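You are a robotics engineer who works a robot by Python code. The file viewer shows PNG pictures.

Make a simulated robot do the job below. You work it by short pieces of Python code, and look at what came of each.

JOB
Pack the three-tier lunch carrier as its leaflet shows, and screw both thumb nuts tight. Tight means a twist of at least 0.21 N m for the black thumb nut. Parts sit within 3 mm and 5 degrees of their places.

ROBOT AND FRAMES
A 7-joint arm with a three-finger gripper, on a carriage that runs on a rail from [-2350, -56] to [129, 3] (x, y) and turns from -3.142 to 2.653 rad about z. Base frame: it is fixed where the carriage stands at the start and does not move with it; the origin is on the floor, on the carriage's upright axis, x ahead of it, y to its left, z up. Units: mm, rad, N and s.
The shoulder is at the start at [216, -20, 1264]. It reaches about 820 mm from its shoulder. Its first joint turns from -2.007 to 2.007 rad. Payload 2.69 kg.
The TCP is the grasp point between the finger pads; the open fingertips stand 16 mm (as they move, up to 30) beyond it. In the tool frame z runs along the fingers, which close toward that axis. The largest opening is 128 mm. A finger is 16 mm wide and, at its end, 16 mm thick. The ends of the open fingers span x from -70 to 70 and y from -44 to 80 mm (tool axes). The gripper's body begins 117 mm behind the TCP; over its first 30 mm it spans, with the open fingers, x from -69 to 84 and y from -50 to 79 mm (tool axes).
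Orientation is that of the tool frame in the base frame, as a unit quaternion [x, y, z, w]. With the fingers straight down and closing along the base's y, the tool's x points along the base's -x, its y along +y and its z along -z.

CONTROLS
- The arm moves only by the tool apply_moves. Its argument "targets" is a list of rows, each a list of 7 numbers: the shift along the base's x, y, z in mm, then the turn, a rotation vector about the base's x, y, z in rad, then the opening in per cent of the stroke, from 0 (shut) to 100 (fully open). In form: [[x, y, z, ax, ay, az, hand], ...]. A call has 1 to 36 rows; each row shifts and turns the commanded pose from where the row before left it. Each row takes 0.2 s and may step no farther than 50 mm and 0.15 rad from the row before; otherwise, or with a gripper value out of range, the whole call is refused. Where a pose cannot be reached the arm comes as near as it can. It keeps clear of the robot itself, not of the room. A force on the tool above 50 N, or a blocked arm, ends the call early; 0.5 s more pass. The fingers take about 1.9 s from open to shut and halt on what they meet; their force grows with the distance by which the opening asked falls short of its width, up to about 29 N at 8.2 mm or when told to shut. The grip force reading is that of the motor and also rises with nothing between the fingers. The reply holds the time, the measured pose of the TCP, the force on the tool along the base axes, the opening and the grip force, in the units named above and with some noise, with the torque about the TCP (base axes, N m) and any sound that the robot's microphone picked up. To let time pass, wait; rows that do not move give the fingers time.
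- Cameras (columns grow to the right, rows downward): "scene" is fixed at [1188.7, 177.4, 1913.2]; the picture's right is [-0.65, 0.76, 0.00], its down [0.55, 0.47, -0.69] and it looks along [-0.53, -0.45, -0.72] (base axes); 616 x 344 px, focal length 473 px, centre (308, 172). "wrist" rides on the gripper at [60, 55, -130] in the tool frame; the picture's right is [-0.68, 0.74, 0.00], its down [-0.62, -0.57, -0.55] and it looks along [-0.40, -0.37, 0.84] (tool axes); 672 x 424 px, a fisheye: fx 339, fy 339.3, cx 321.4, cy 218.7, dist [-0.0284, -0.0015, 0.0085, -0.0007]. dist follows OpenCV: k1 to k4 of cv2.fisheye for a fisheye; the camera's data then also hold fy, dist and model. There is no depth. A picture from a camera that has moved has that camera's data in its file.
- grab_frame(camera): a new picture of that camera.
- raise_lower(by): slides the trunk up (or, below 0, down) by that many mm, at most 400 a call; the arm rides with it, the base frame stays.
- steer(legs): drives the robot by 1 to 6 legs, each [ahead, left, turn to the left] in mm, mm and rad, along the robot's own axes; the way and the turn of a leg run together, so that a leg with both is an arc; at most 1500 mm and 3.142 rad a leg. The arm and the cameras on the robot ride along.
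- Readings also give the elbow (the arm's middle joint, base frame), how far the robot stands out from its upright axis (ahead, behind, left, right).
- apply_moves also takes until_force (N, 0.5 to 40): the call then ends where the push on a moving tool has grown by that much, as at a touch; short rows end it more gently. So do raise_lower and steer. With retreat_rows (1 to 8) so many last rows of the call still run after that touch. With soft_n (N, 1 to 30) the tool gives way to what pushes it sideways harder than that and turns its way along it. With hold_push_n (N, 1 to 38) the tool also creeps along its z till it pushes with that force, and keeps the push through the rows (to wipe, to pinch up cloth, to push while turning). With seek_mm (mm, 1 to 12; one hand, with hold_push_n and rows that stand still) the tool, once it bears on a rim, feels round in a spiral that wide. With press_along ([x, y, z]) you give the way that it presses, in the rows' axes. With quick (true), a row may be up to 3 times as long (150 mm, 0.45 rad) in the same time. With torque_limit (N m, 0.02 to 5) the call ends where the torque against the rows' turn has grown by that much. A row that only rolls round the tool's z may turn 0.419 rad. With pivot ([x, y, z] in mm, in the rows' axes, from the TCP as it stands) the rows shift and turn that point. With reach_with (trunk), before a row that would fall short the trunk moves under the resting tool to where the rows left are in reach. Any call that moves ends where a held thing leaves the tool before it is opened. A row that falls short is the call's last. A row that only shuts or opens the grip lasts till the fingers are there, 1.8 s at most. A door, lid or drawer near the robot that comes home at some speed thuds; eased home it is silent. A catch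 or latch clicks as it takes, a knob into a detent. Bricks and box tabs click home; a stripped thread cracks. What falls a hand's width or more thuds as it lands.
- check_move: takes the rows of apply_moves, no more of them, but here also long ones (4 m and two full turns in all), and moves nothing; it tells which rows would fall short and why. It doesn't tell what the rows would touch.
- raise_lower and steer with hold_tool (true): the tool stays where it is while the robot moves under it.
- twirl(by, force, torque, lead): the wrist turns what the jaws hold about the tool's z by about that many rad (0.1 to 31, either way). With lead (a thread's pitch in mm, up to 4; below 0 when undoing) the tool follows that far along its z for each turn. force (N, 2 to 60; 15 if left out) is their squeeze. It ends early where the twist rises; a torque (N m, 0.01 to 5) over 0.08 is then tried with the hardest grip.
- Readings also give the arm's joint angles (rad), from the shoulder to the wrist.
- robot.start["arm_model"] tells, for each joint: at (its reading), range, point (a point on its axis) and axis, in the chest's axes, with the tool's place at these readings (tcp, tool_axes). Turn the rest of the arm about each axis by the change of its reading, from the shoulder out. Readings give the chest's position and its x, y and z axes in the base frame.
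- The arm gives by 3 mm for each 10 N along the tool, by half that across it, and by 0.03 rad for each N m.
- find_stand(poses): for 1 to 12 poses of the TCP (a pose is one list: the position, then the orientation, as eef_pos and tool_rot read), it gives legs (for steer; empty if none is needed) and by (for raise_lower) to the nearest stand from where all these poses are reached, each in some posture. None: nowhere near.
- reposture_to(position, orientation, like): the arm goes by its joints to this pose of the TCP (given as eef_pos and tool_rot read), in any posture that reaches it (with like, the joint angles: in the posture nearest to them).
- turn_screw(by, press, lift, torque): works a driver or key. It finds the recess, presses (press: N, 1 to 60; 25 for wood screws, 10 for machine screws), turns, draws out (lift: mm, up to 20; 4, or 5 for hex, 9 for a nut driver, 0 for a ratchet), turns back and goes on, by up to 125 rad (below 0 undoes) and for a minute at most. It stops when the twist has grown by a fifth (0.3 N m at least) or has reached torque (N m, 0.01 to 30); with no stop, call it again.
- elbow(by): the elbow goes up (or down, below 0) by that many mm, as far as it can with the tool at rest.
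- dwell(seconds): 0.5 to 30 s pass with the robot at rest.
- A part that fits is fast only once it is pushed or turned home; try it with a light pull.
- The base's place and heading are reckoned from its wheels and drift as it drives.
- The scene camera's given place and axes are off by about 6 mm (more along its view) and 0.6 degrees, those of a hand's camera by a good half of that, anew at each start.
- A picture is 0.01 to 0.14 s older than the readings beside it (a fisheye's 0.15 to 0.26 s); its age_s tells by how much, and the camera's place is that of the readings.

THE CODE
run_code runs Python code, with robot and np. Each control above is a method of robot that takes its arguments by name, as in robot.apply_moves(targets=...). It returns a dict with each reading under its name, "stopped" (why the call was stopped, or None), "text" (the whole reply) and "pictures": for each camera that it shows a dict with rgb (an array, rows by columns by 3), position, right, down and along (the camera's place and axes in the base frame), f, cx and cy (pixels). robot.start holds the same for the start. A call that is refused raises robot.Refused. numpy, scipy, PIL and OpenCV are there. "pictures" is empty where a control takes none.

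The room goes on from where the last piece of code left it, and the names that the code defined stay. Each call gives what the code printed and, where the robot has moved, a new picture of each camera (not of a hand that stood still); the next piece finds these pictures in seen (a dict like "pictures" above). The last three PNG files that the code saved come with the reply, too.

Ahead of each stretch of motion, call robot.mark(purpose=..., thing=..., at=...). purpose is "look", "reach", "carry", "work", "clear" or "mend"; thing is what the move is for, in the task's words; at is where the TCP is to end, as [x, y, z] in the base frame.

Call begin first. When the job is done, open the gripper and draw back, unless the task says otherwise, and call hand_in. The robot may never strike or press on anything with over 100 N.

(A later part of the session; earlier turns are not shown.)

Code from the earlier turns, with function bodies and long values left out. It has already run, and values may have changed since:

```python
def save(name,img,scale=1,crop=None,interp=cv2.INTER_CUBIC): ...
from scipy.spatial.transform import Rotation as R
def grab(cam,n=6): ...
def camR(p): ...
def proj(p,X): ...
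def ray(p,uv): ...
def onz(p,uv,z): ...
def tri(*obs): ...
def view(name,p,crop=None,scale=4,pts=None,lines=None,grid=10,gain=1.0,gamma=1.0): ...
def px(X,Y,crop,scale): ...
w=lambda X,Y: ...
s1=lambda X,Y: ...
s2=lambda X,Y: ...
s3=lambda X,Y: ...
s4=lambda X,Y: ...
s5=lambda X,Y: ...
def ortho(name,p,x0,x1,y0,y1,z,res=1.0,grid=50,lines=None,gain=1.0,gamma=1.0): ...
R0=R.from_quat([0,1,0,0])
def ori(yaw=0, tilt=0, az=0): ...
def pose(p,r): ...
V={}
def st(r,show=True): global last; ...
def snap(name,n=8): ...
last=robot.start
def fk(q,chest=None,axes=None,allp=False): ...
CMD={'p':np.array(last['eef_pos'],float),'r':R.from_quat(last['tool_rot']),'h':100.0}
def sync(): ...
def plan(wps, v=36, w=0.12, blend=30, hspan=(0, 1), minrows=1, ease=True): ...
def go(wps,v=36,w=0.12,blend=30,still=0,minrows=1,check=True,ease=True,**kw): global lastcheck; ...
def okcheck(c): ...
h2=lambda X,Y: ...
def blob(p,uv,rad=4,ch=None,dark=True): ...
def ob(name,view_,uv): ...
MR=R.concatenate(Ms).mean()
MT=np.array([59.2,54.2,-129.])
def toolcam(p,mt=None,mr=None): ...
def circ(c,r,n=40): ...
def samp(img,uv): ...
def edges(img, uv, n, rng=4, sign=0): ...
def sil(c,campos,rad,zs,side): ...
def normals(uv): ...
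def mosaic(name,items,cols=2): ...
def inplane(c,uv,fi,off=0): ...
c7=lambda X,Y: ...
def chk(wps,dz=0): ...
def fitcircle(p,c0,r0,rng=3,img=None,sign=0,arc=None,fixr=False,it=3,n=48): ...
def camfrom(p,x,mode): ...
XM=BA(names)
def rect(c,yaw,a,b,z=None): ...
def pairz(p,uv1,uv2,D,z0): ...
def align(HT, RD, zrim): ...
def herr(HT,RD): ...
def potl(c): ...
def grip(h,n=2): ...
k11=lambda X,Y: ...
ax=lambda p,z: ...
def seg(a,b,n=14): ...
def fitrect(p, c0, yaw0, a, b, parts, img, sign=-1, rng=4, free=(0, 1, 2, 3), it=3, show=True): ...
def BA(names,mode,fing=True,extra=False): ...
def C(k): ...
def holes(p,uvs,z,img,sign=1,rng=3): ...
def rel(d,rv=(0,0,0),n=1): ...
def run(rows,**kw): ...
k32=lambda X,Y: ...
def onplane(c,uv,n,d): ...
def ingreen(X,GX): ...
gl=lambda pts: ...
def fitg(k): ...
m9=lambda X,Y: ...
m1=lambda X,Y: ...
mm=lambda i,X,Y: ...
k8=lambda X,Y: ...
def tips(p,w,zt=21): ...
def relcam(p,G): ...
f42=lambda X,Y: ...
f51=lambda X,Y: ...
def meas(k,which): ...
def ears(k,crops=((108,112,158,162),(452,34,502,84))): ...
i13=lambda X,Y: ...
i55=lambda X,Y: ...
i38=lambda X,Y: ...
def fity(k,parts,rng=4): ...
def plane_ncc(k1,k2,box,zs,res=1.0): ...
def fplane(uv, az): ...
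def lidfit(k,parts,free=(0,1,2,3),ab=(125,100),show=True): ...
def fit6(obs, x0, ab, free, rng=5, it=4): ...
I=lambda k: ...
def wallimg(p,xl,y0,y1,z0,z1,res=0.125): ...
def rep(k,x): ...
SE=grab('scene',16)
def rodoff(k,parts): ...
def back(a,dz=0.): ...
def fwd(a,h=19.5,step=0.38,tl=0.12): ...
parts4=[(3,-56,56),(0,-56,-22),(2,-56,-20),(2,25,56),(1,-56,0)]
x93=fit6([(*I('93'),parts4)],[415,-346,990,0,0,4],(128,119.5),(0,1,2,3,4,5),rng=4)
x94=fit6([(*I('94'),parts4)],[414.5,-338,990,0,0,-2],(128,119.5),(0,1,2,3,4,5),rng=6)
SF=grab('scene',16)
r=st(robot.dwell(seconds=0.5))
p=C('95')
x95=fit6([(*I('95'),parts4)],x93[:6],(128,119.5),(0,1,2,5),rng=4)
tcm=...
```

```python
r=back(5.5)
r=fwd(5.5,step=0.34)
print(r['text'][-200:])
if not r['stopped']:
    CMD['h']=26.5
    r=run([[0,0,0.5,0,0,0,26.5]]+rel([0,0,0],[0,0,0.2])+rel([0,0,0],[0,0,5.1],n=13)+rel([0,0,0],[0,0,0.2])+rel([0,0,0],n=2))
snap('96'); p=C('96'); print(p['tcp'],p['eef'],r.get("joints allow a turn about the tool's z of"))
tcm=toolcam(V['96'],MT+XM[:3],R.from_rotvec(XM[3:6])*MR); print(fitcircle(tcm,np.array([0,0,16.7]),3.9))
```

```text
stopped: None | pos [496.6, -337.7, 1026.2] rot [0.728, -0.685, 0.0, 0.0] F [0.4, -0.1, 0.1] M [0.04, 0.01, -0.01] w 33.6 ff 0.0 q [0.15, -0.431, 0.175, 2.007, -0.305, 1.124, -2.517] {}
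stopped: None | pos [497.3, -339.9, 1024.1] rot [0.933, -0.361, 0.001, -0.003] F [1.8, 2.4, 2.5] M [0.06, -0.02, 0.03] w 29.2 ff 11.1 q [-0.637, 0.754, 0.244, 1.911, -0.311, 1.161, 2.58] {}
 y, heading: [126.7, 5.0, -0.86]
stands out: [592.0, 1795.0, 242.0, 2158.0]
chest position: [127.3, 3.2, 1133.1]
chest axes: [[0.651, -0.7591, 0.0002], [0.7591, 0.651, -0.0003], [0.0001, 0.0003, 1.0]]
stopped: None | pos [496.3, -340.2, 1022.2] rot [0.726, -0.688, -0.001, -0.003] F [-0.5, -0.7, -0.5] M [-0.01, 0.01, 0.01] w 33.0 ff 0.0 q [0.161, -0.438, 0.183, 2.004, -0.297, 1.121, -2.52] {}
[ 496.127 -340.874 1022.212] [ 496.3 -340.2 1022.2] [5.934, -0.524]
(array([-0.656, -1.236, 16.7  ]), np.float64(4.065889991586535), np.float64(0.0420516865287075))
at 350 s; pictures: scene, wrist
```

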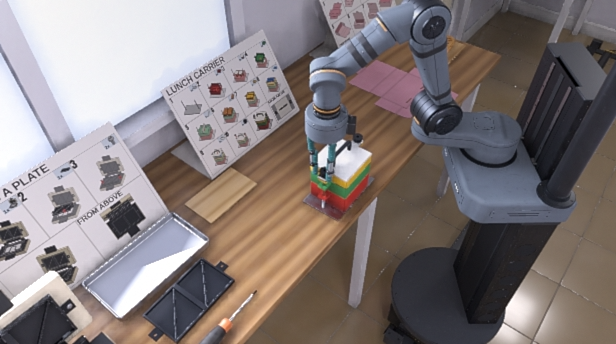

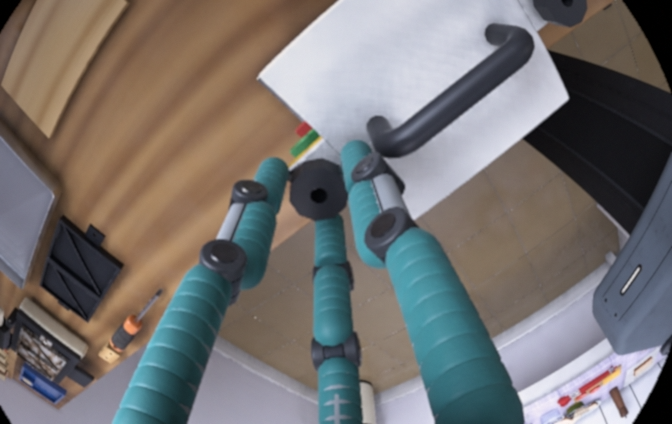

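```python
k_=-1.25/2/np.pi; CMD['h']=0.
r=run([[0,0.3,1.5,0,0,0,26.5],[0,0,0,0,0,0,0.]]+rel([0,0,k_*4.4],[0,0,-4.4],n=32)+rel([0,0,0],n=2),torque_limit=0.2)
print(r['text'])
```

```text
stopped: stopped in row 28: the torque grew by the amount asked; the commanded pose is now the measured one | pos [497.6, -340.1, 1024.2] rot [0.79, 0.613, -0.001, 0.001] F [-0.6, 0.5, 0.0] M [0.06, 0.02, -0.09] w 29.1 ff 29.2 q [-0.354, 0.34, 0.169, 2.019, -0.309, 1.117, 0.675] {}
time_s: 356.6
eef_pos: [497.6, -340.1, 1024.2]
tool_rot: [0.79, 0.613, -0.001, 0.001]
contact_force: [-0.6, 0.5, 0.0]
moment: [0.06, 0.02, -0.09]
gripper_width: 29.1
finger_force: 29.2
joint angles: [-0.354, 0.34, 0.169, 2.019, -0.309, 1.117, 0.675]
elbow: [359.4, -183.7, 1408.3]
joints allow a turn about the tool's z of: [2.443, -4.014]
trunk travel left (down, up): [-751.0, 239.0]
robot x, y, heading: [126.7, 5.0, -0.86]
stands out: [572.0, 1795.0, 242.0, 2158.0]
chest position: [127.2, 2.9, 1133.4]
chest axes: [[0.6509, -0.7591, 0.0001], [0.7591, 0.6509, 0.0], [0.0, 0.0, 1.0]]
stopped in row 28: the torque grew by the amount asked; the commanded pose is now the measured one
at 357 s; pictures: scene, wrist
```

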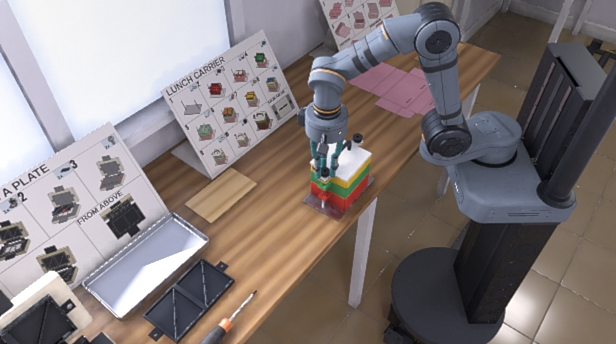

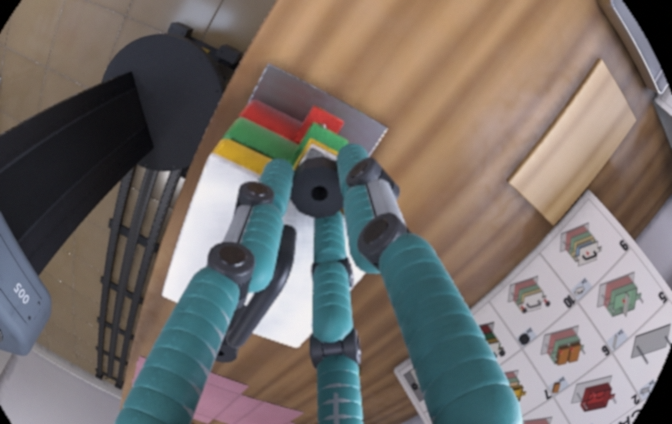

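```python
SG=grab('scene',12)
def yawnow(): return (R.from_quat(last['tool_rot'])*R0.inv()).as_euler('xyz',degrees=True)[2]
y0=yawnow()
r=run(rel([0,0,0],[0,0,-0.08],n=6)+rel([0,0,0],n=1),torque_limit=0.45)
print(yawnow()-y0,r['moment'])
SH=grab('scene',12)
mosaic('a.png',[(SE,(295,128,380,225),5.5,dict(grid=10)),(SG,(295,128,380,225),5.5,dict(grid=10)),(SH,(295,128,380,225),5.5,dict(grid=10))],cols=3)
g=robot.grab_frame(camera='wrist'); print({k:v for k,v in g.items() if k!='pictures'})
```

```text
stopped: None | pos [497.5, -340.1, 1024.2] rot [0.81, 0.586, -0.003, 0.001] F [0.0, -1.3, -0.5] M [0.07, 0.08, 0.15] w 29.1 ff 29.2 q [-0.363, 0.354, 0.171, 2.018, -0.309, 1.117, 0.737] {}
-3.850721467493628 [0.07, 0.08, 0.15]
{'stopped': None, 'text': 'taken', 'taken': ''}
at 359 s; pictures: scene, wrist, a.png
```

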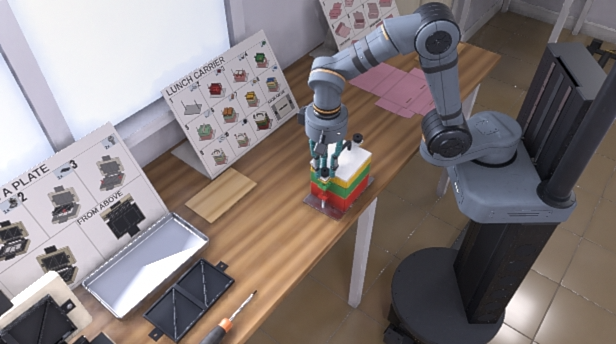

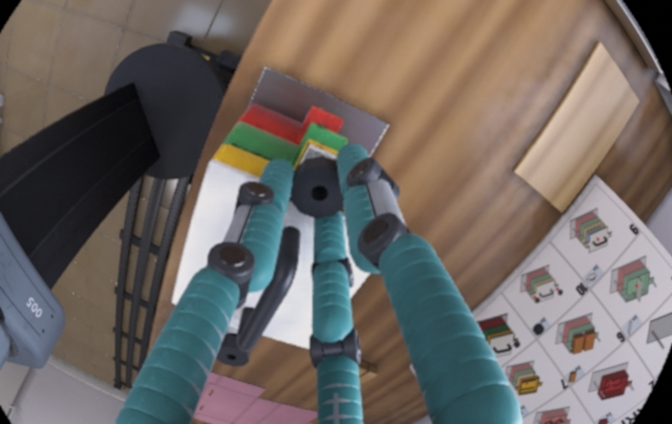

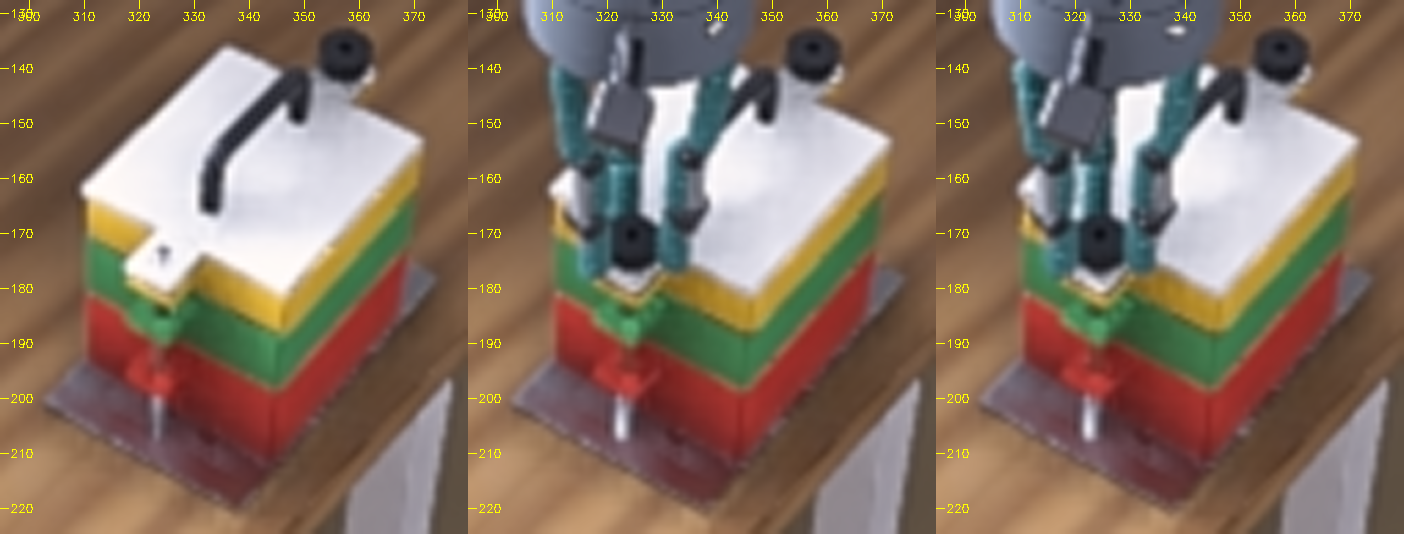

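```python
y0=yawnow()
r=run(rel([0,0,k_*0.8],[0,0,-0.8],n=20)+rel([0,0,0],n=1),torque_limit=0.19)
print(yawnow()-y0,r['moment']); print(r['text'][-300:])
SH=grab('scene',12)
mosaic('a.png',[(SG,(295,128,380,225),7,dict(grid=10)),(SH,(295,128,380,225),7,dict(grid=10))],cols=2)
```

```text
stopped: stopped in row 4: the torque grew by the amount asked; the commanded pose is now the measured one | pos [497.4, -340.0, 1024.2] rot [0.846, 0.533, -0.002, 0.001] F [0.5, 1.4, -0.6] M [-0.06, 0.05, 0.03] w 28.9 ff 29.1 q [-0.382, 0.38, 0.173, 2.012, -0.311, 1.121, 0.855] {}
-7.344703453919422 [-0.06, 0.05, 0.03]
9.0]
robot x, y, heading: [126.7, 5.0, -0.86]
stands out: [567.0, 1795.0, 242.0, 2158.0]
chest position: [127.2, 2.9, 1133.4]
chest axes: [[0.6509, -0.7591, 0.0], [0.7591, 0.6509, 0.0], [0.0, 0.0, 1.0]]
stopped in row 4: the torque grew by the amount asked; the commanded pose is now the measured one
at 361 s; pictures: scene, wrist, a.png
```

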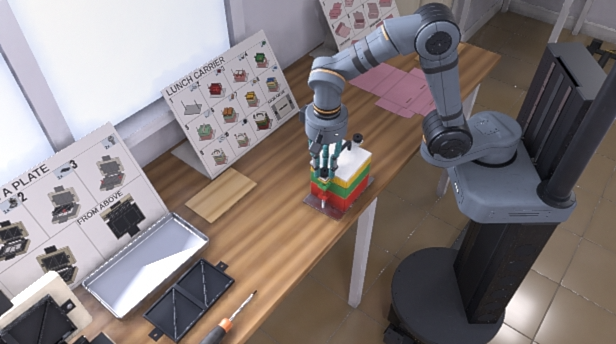

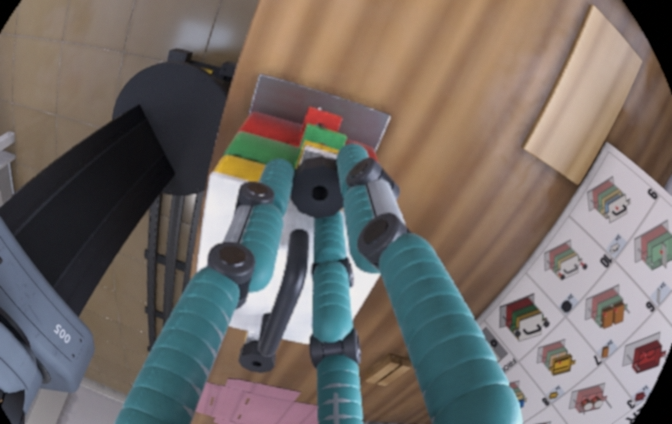

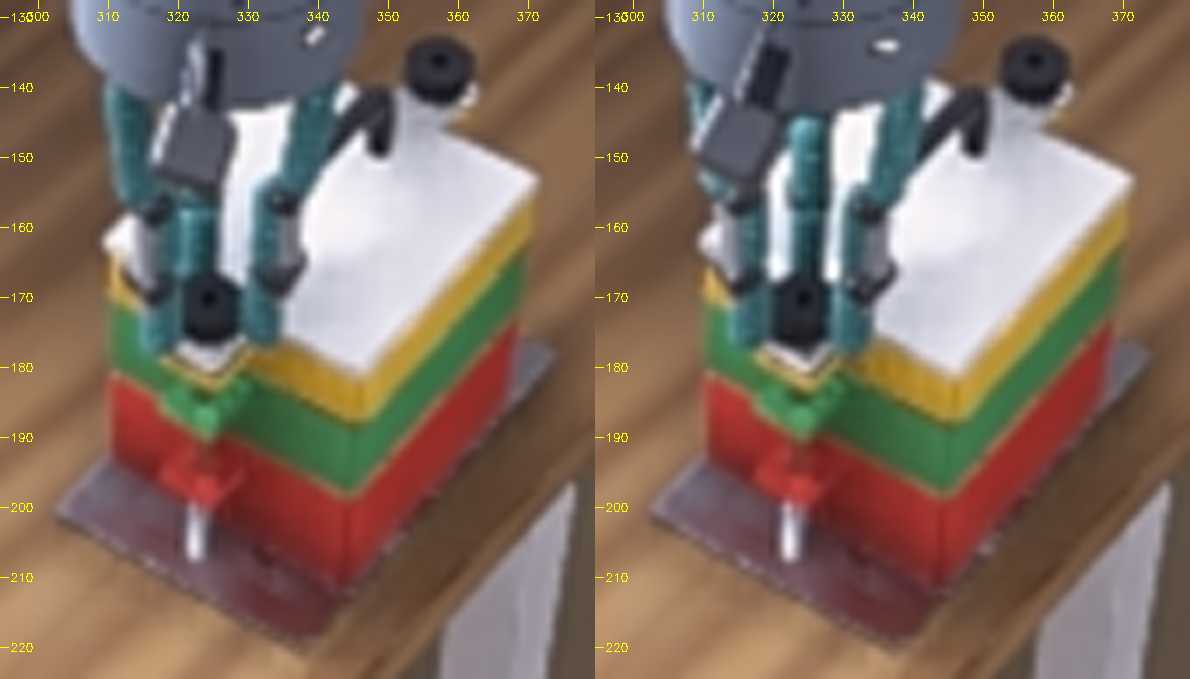

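```python
snap('97'); y0=yawnow()
r=run(rel([0,0,k_*0.9],[0,0,-0.9],n=30)+rel([0,0,0],n=1),torque_limit=0.32)
print(yawnow()-y0,r['moment']); print(r['text'][-200:])
snap('98'); SH=grab('scene',12)
mosaic('a.png',[(SG,(295,128,380,225),7,dict(grid=10)),(SH,(295,128,380,225),7,dict(grid=10))],cols=2)
mosaic('b.png',[(C('97'),(280,135,360,230),8,dict(grid=10,gamma=.6)),(C('98'),(280,135,360,230),8,dict(grid=10,gamma=.6))])
```

```text
stopped: stopped in row 3: the torque grew by the amount asked; the commanded pose is now the measured one | pos [497.4, -339.9, 1024.2] rot [0.852, 0.523, -0.003, 0.001] F [-0.3, 0.7, 0.5] M [0.09, -0.04, -0.3] w 29.2 ff 28.4 q [-0.386, 0.386, 0.175, 2.011, -0.311, 1.121, 0.878] {}
-1.336250738226056 [0.09, -0.04, -0.3]
ion: [127.2, 2.9, 1133.4]
chest axes: [[0.6509, -0.7591, 0.0], [0.7591, 0.6509, 0.0], [0.0, 0.0, 1.0]]
stopped in row 3: the torque grew by the amount asked; the commanded pose is now the measured one
at 362 s; pictures: scene, wrist, a.png, b.png
```

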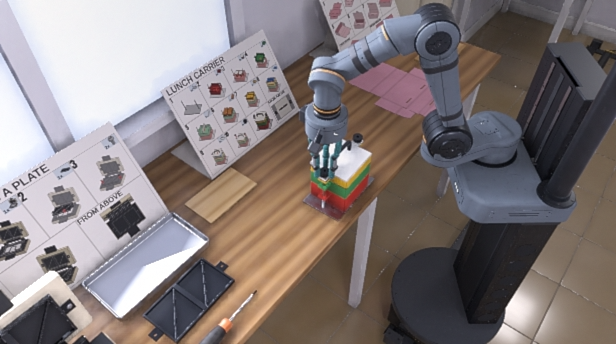

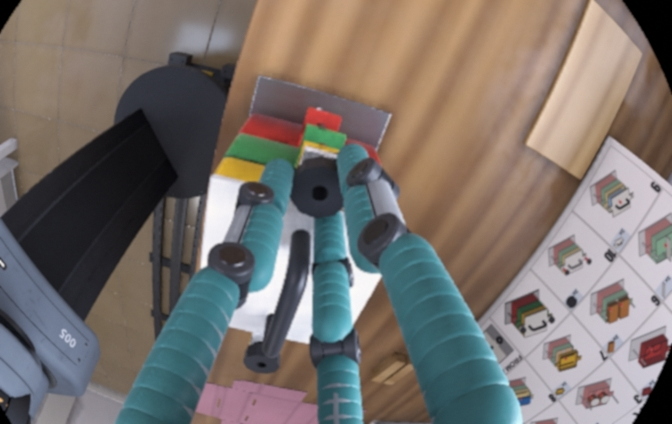

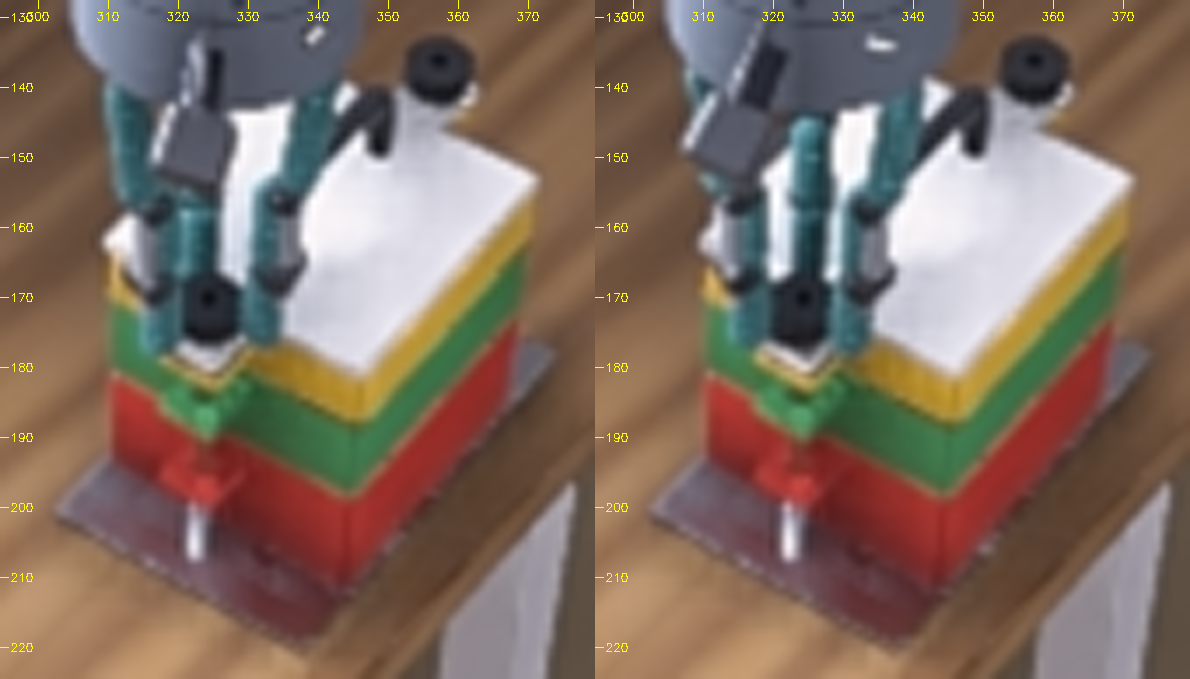

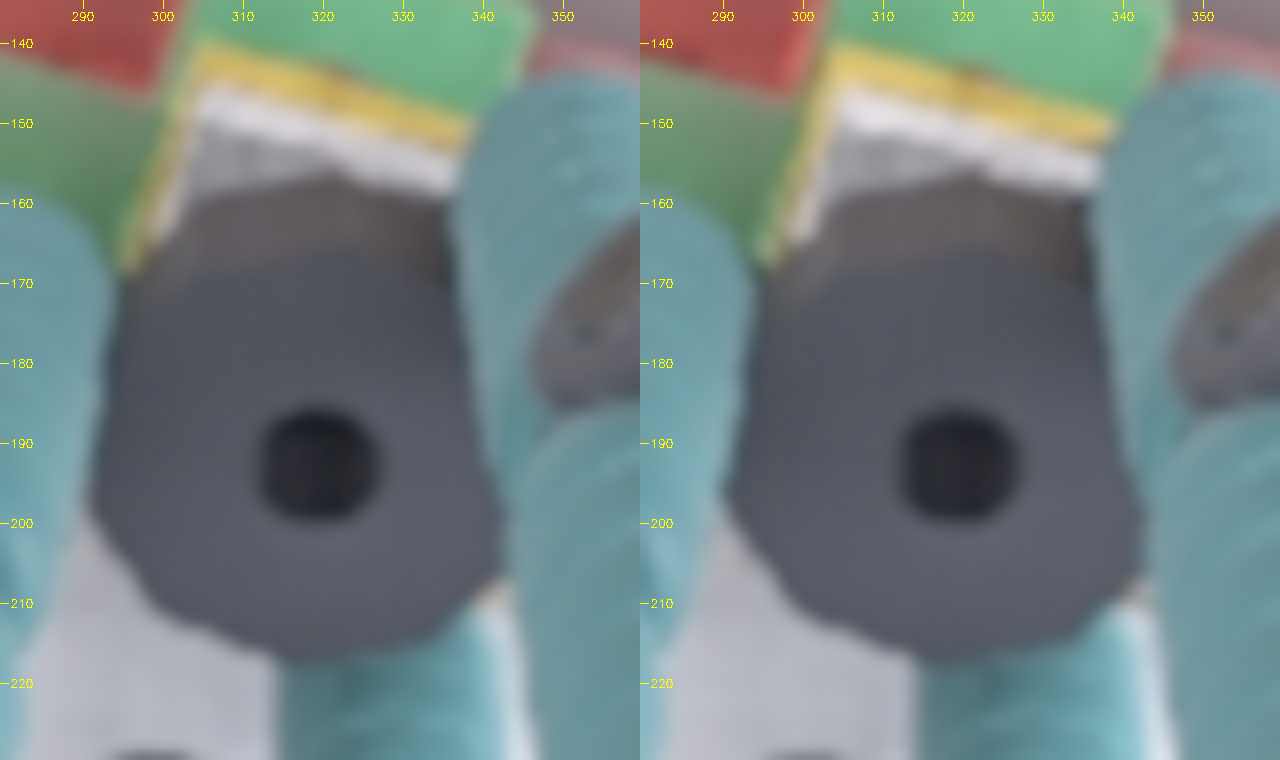

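```python
y0=yawnow()
r=run(rel([0,0,0],[0,0,-0.04],n=4)+rel([0,0,0],n=2))
print(yawnow()-y0,r['moment']); print(r['text'][-200:])
SH=grab('scene',12)
mosaic('a.png',[(SG,(295,128,380,225),7,dict(grid=10)),(SH,(295,128,380,225),7,dict(grid=10))],cols=2)
```

```text
stopped: None | pos [497.4, -340.0, 1024.2] rot [0.857, 0.515, -0.003, 0.0] F [-0.4, -0.8, -0.4] M [0.04, -0.08, 0.29] w 28.8 ff 28.9 q [-0.387, 0.389, 0.175, 2.011, -0.311, 1.121, 0.895] {}
-1.0810095852832404 [0.04, -0.08, 0.29]
0]
robot x, y, heading: [126.7, 5.0, -0.86]
stands out: [566.0, 1795.0, 242.0, 2158.0]
chest position: [127.2, 2.9, 1133.4]
chest axes: [[0.6509, -0.7591, 0.0], [0.7591, 0.6509, 0.0], [0.0, 0.0, 1.0]]
at 363 s; pictures: scene, wrist, a.png
```

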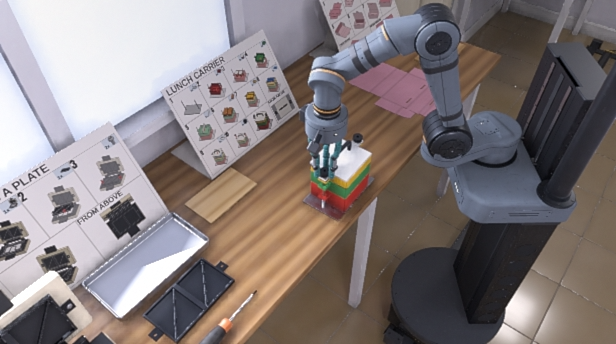

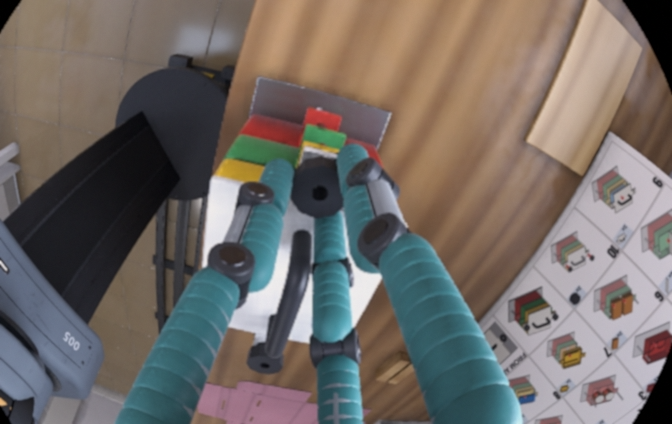

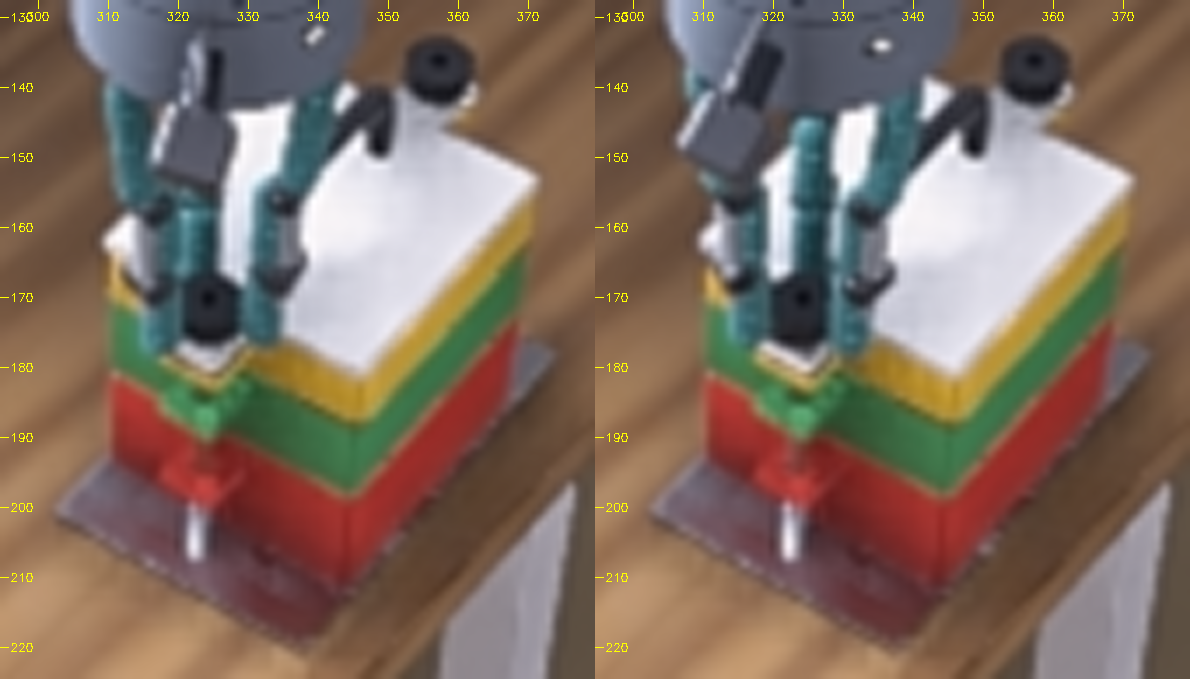

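```python
robot.mark(purpose='clear',thing='second black thumb nut',at=[495,-340,1076])
r=grip(30,1); sync()
robot.mark(purpose='reach',thing='first black thumb nut',at=[333,-350.8,1026])
r=go([((497.4,-340,1078),ori(-112),33),((333,-350.8,1078),ori(54),36),((333,-350.8,1048),ori(60),36)],v=30,w=0.145,blend=22,still=2)
snap('99'); p=C('99'); print(p['tcp'],p['eef'],p['rot'].apply([0,0,1]),r["joints allow a turn about the tool's z of"])
x99=fit6([(*I('99'),[(3,-56,-25),(0,-40,-18),(0,18,26),(1,25,56),(2,-56,-50)])],[415,-346,990,0,0,3.9],(128,119.5),(0,1,2,5),rng=4); rep('99',x99)
c,r_,e=fitcircle(p,np.array([333,-350.8,1008.3]),3.9,rng=5); print('hole',c,r_,e,'rel',c-p['tcp']-p['rot'].apply([-0.35,-0.25,18]))
u=proj(p,c)[0]; view('b.png',p,(200,70,420,340),4.5,lines=[circ(c,15),rect(x99[:3],x99[5],128,119.5)],gamma=0.8,grid=20)
SH=grab('scene',12)
mosaic('a.png',[(SE,(295,128,380,225),7,dict(grid=10)),(SH,(295,128,380,225),7,dict(grid=10))],cols=2)
```

```text
stopped: None | pos [497.3, -340.0, 1024.1] rot [0.861, 0.508, -0.004, 0.0] F [0.1, 0.5, 0.0] M [0.0, 0.0, 0.0] w 38.0 ff 0.1 q [-0.389, 0.393, 0.176, 2.009, -0.311, 1.122, 0.909] {}
stopped: None | pos [333.9, -351.4, 1048.5] rot [-0.502, 0.865, -0.001, 0.0] F [0.9, 0.0, -0.2] M [-0.02, -0.03, 0.02] w 44.1 ff 0.1 q [0.442, -0.41, -0.175, 2.307, -0.323, 1.183, -2.269] {}
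[ 332.54  -351.75  1048.254] [ 333.9 -351.4 1048.5] [ 0.001 -0.001 -1.   ] [5.76, -0.873]
[ 412.689 -347.723  991.942    0.       0.       3.231  128.     119.5  ] res 0.14 [np.float64(0.83)]
99 ear1,rim,ear2 [[330.8, -352.3, 991.9], [348.8, -351.3, 991.9], [494.6, -343.1, 991.9]] tcp [ 332.54  -351.75  1048.254] tcp-rim z 56.31
hole [ 332.085 -351.425 1008.3  ] 4.007060372132171 0.04440582894168621 rel [ -0.87    0.168 -21.955]
at 369 s; pictures: scene, wrist, b.png, a.png
```

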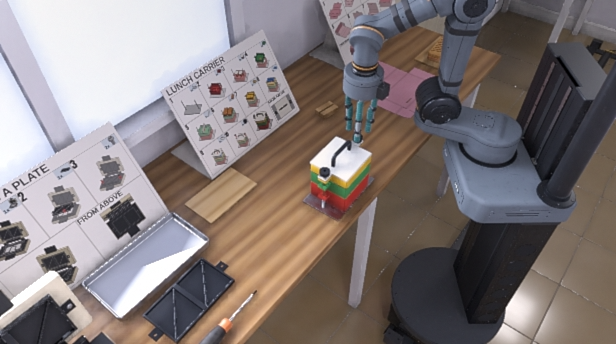

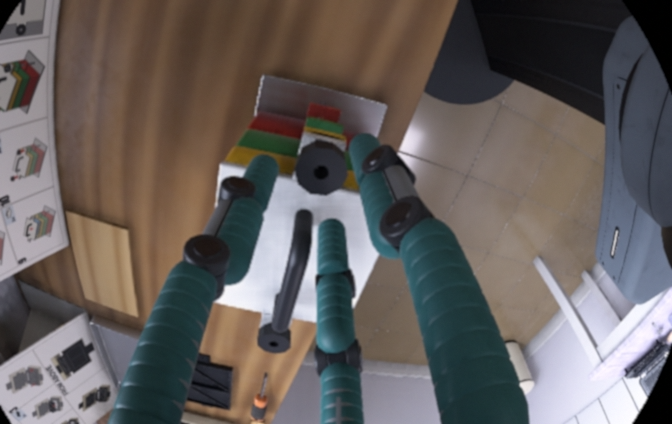

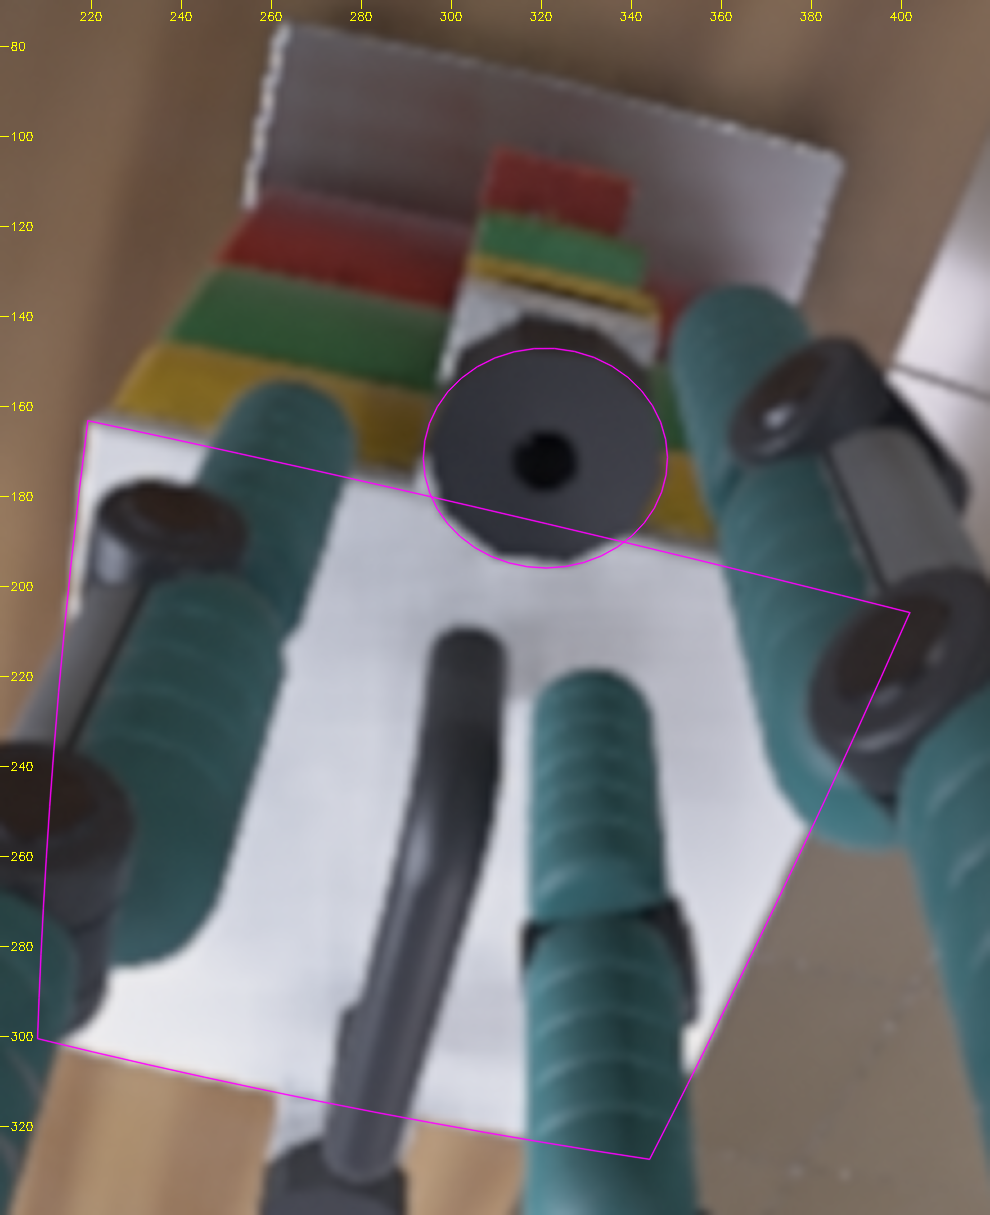

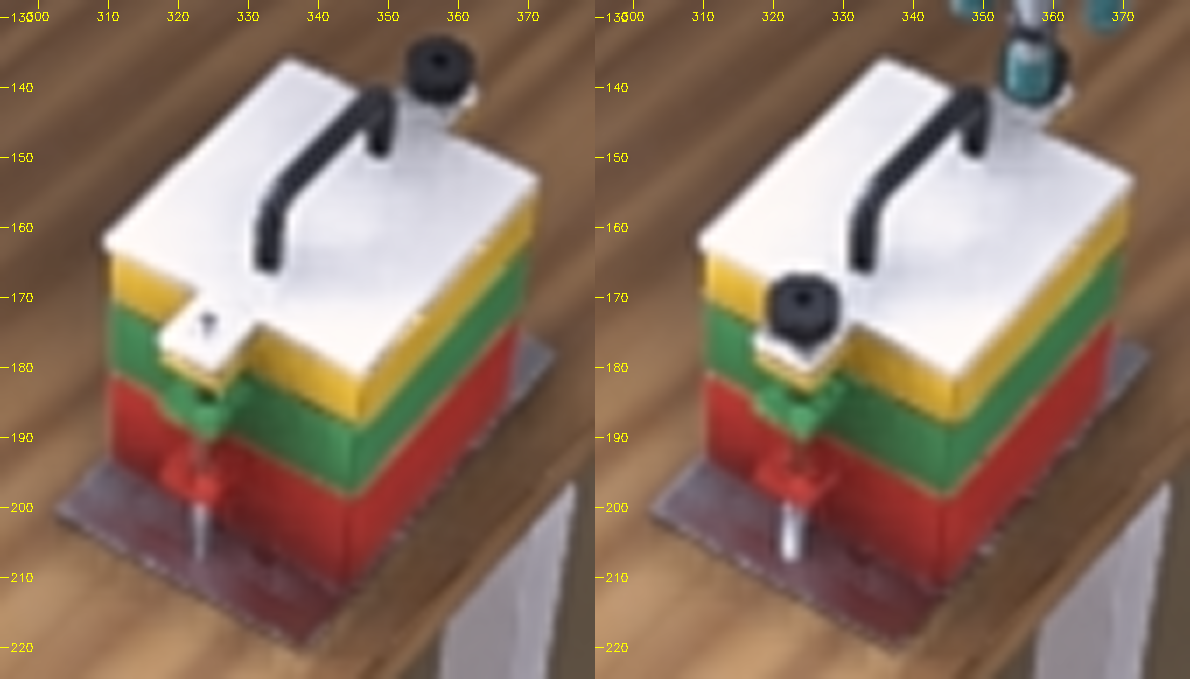

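```python
r=go([(CMD['p']+[-0.9,0.2,-22],ori(60),28)],v=10)
robot.mark(purpose='work',thing='first black thumb nut',at=[332.5,-351.3,1025.5])
CMD['h']=0.
r=run([[0,0,0,0,0,0,0.]]+rel([0,0,k_*3.3],[0,0,-3.3],n=33)+rel([0,0,0],n=2),torque_limit=0.22)
print(yawnow(),r['text'][-200:])
SH=grab('scene',12)
mosaic('a.png',[(SE,(295,128,380,225),7,dict(grid=10)),(SH,(295,128,380,225),7,dict(grid=10))],cols=2)
```

```text
stopped: None | pos [330.7, -349.7, 1026.2] rot [-0.502, 0.865, 0.0, -0.001] F [0.1, -0.7, -0.6] M [-0.01, -0.02, -0.01] w 37.8 ff 0.1 q [0.44, -0.403, -0.143, 2.379, -0.284, 1.059, -2.234] {}
stopped: stopped in row 14: the torque grew by the amount asked; the commanded pose is now the measured one | pos [332.4, -350.6, 1025.7] rot [0.094, 0.996, 0.001, 0.0] F [0.5, 0.9, 0.0] M [-0.05, -0.01, -0.2] w 29.2 ff 28.8 q [0.223, -0.019, -0.164, 2.402, -0.284, 1.059, -1.162] {}
-10.78291607151405  2.9, 1133.5]
chest axes: [[0.6508, -0.7592, -0.0001], [0.7592, 0.6508, -0.0001], [0.0001, 0.0, 1.0]]
stopped in row 14: the torque grew by the amount asked; the commanded pose is now the measured one
at 380 s; pictures: scene, wrist, a.png
```

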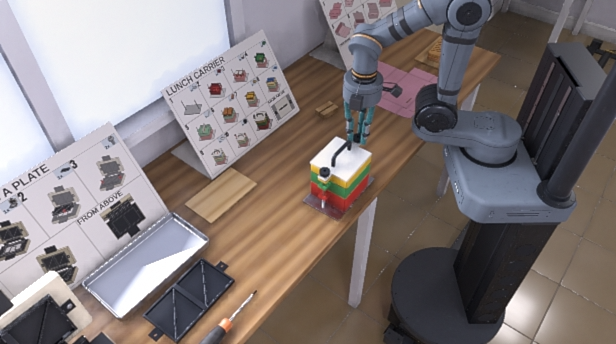

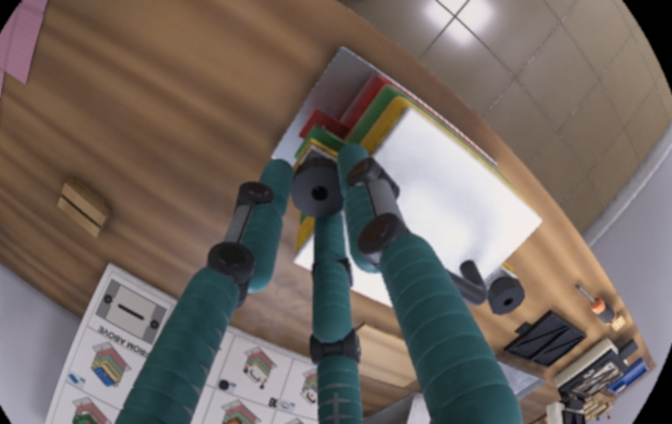

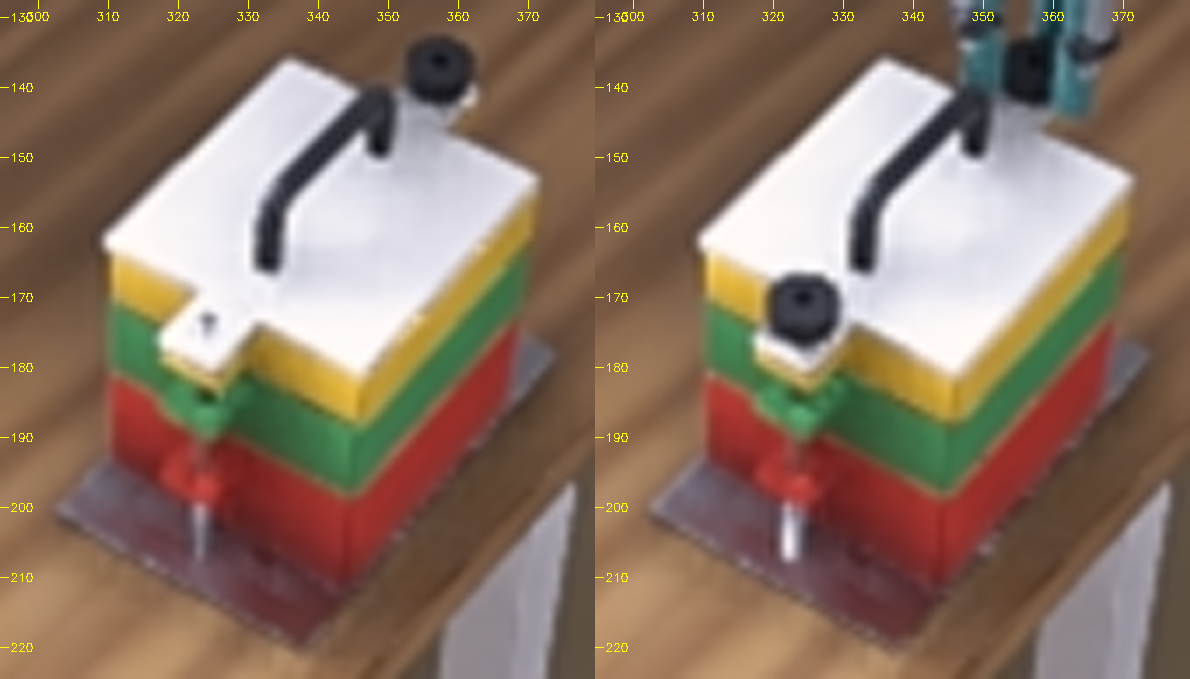

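```python
snap('100'); y0=yawnow()
r=run(rel([0,0,k_*0.17],[0,0,-0.17],n=8)+rel([0,0,0],n=2),torque_limit=0.68)
print(yawnow()-y0,r['moment']); print(r['text'][-150:])
snap('101'); SH=grab('scene',12)
mosaic('a.png',[(SE,(295,128,380,225),7,dict(grid=10)),(SH,(295,128,380,225),7,dict(grid=10))],cols=2)
mosaic('b.png',[(C('100'),(280,135,360,230),8,dict(grid=10,gamma=.6)),(C('101'),(280,135,360,230),8,dict(grid=10,gamma=.6))])
```

```text
stopped: None | pos [332.5, -350.6, 1025.7] rot [0.175, 0.985, 0.001, 0.0] F [3.8, -0.5, 0.6] M [0.09, 0.03, 0.24] w 29.2 ff 29.0 q [0.201, 0.028, -0.166, 2.403, -0.283, 1.059, -1.026] {}
-9.365729669526855 [0.09, 0.03, 0.24]
 1795.0, 242.0, 2158.0]
chest position: [127.8, 2.8, 1133.5]
chest axes: [[0.651, -0.7591, -0.0004], [0.7591, 0.651, -0.0004], [0.0005, -0.0001, 1.0]]
at 382 s; pictures: scene, wrist, a.png, b.png
```

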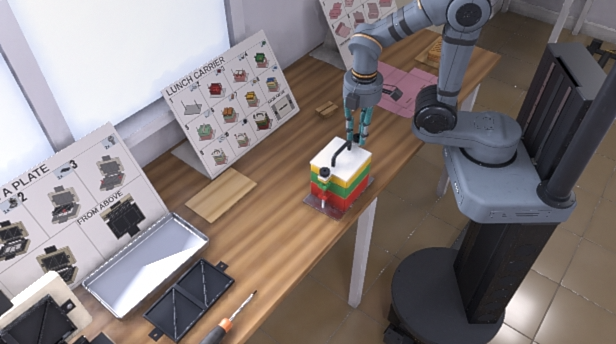

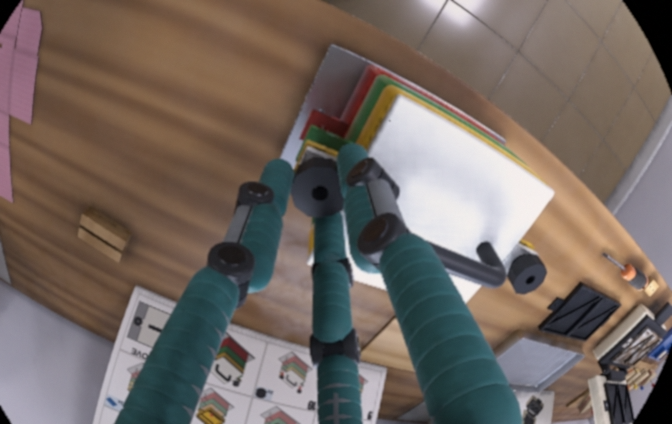

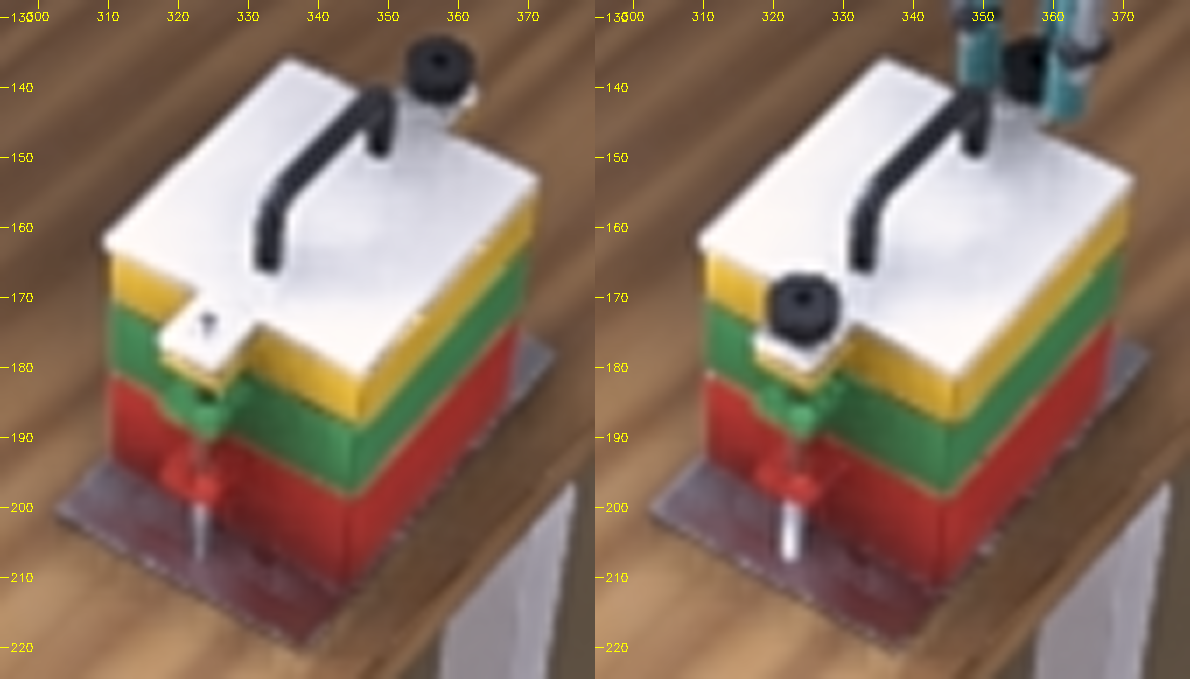

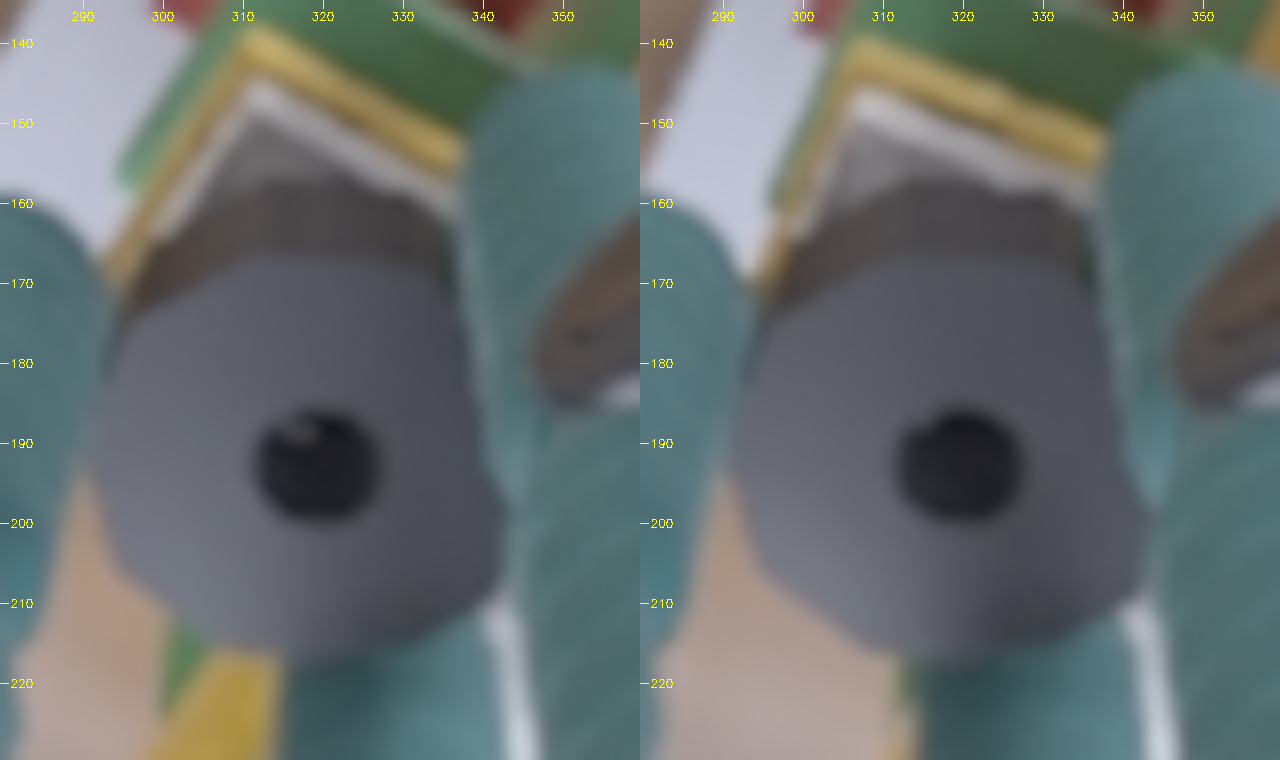

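```python
y0=yawnow()
r=run(rel([0.3,0,k_*0.14],[0,0,-0.14],n=7)+rel([0,0,0],n=2))
print(yawnow()-y0,r['moment'],r.get('mean force')); print(r['text'][-150:])
snap('102'); SH=grab('scene',12)
mosaic('a.png',[(SE,(295,128,380,225),7,dict(grid=10)),(SH,(295,128,380,225),7,dict(grid=10))],cols=2)
mosaic('b.png',[(C('101'),(280,135,360,230),8,dict(grid=10,gamma=.6)),(C('102'),(280,135,360,230),8,dict(grid=10,gamma=.6))])
```

```text
stopped: None | pos [332.4, -350.7, 1025.6] rot [0.24, 0.971, 0.001, 0.0] F [2.8, 1.8, 0.7] M [-0.11, -0.07, 0.36] w 29.2 ff 28.6 q [0.178, 0.066, -0.164, 2.402, -0.283, 1.058, -0.909] {}
-7.618163650721112 [-0.11, -0.07, 0.36] [1.91, 0.86, 0.57]
66.0, 1795.0, 242.0, 2158.0]
chest position: [127.5, 3.1, 1133.4]
chest axes: [[0.651, -0.7591, 0.0], [0.7591, 0.651, -0.0003], [0.0003, 0.0002, 1.0]]
at 384 s; pictures: scene, wrist, a.png, b.png
```

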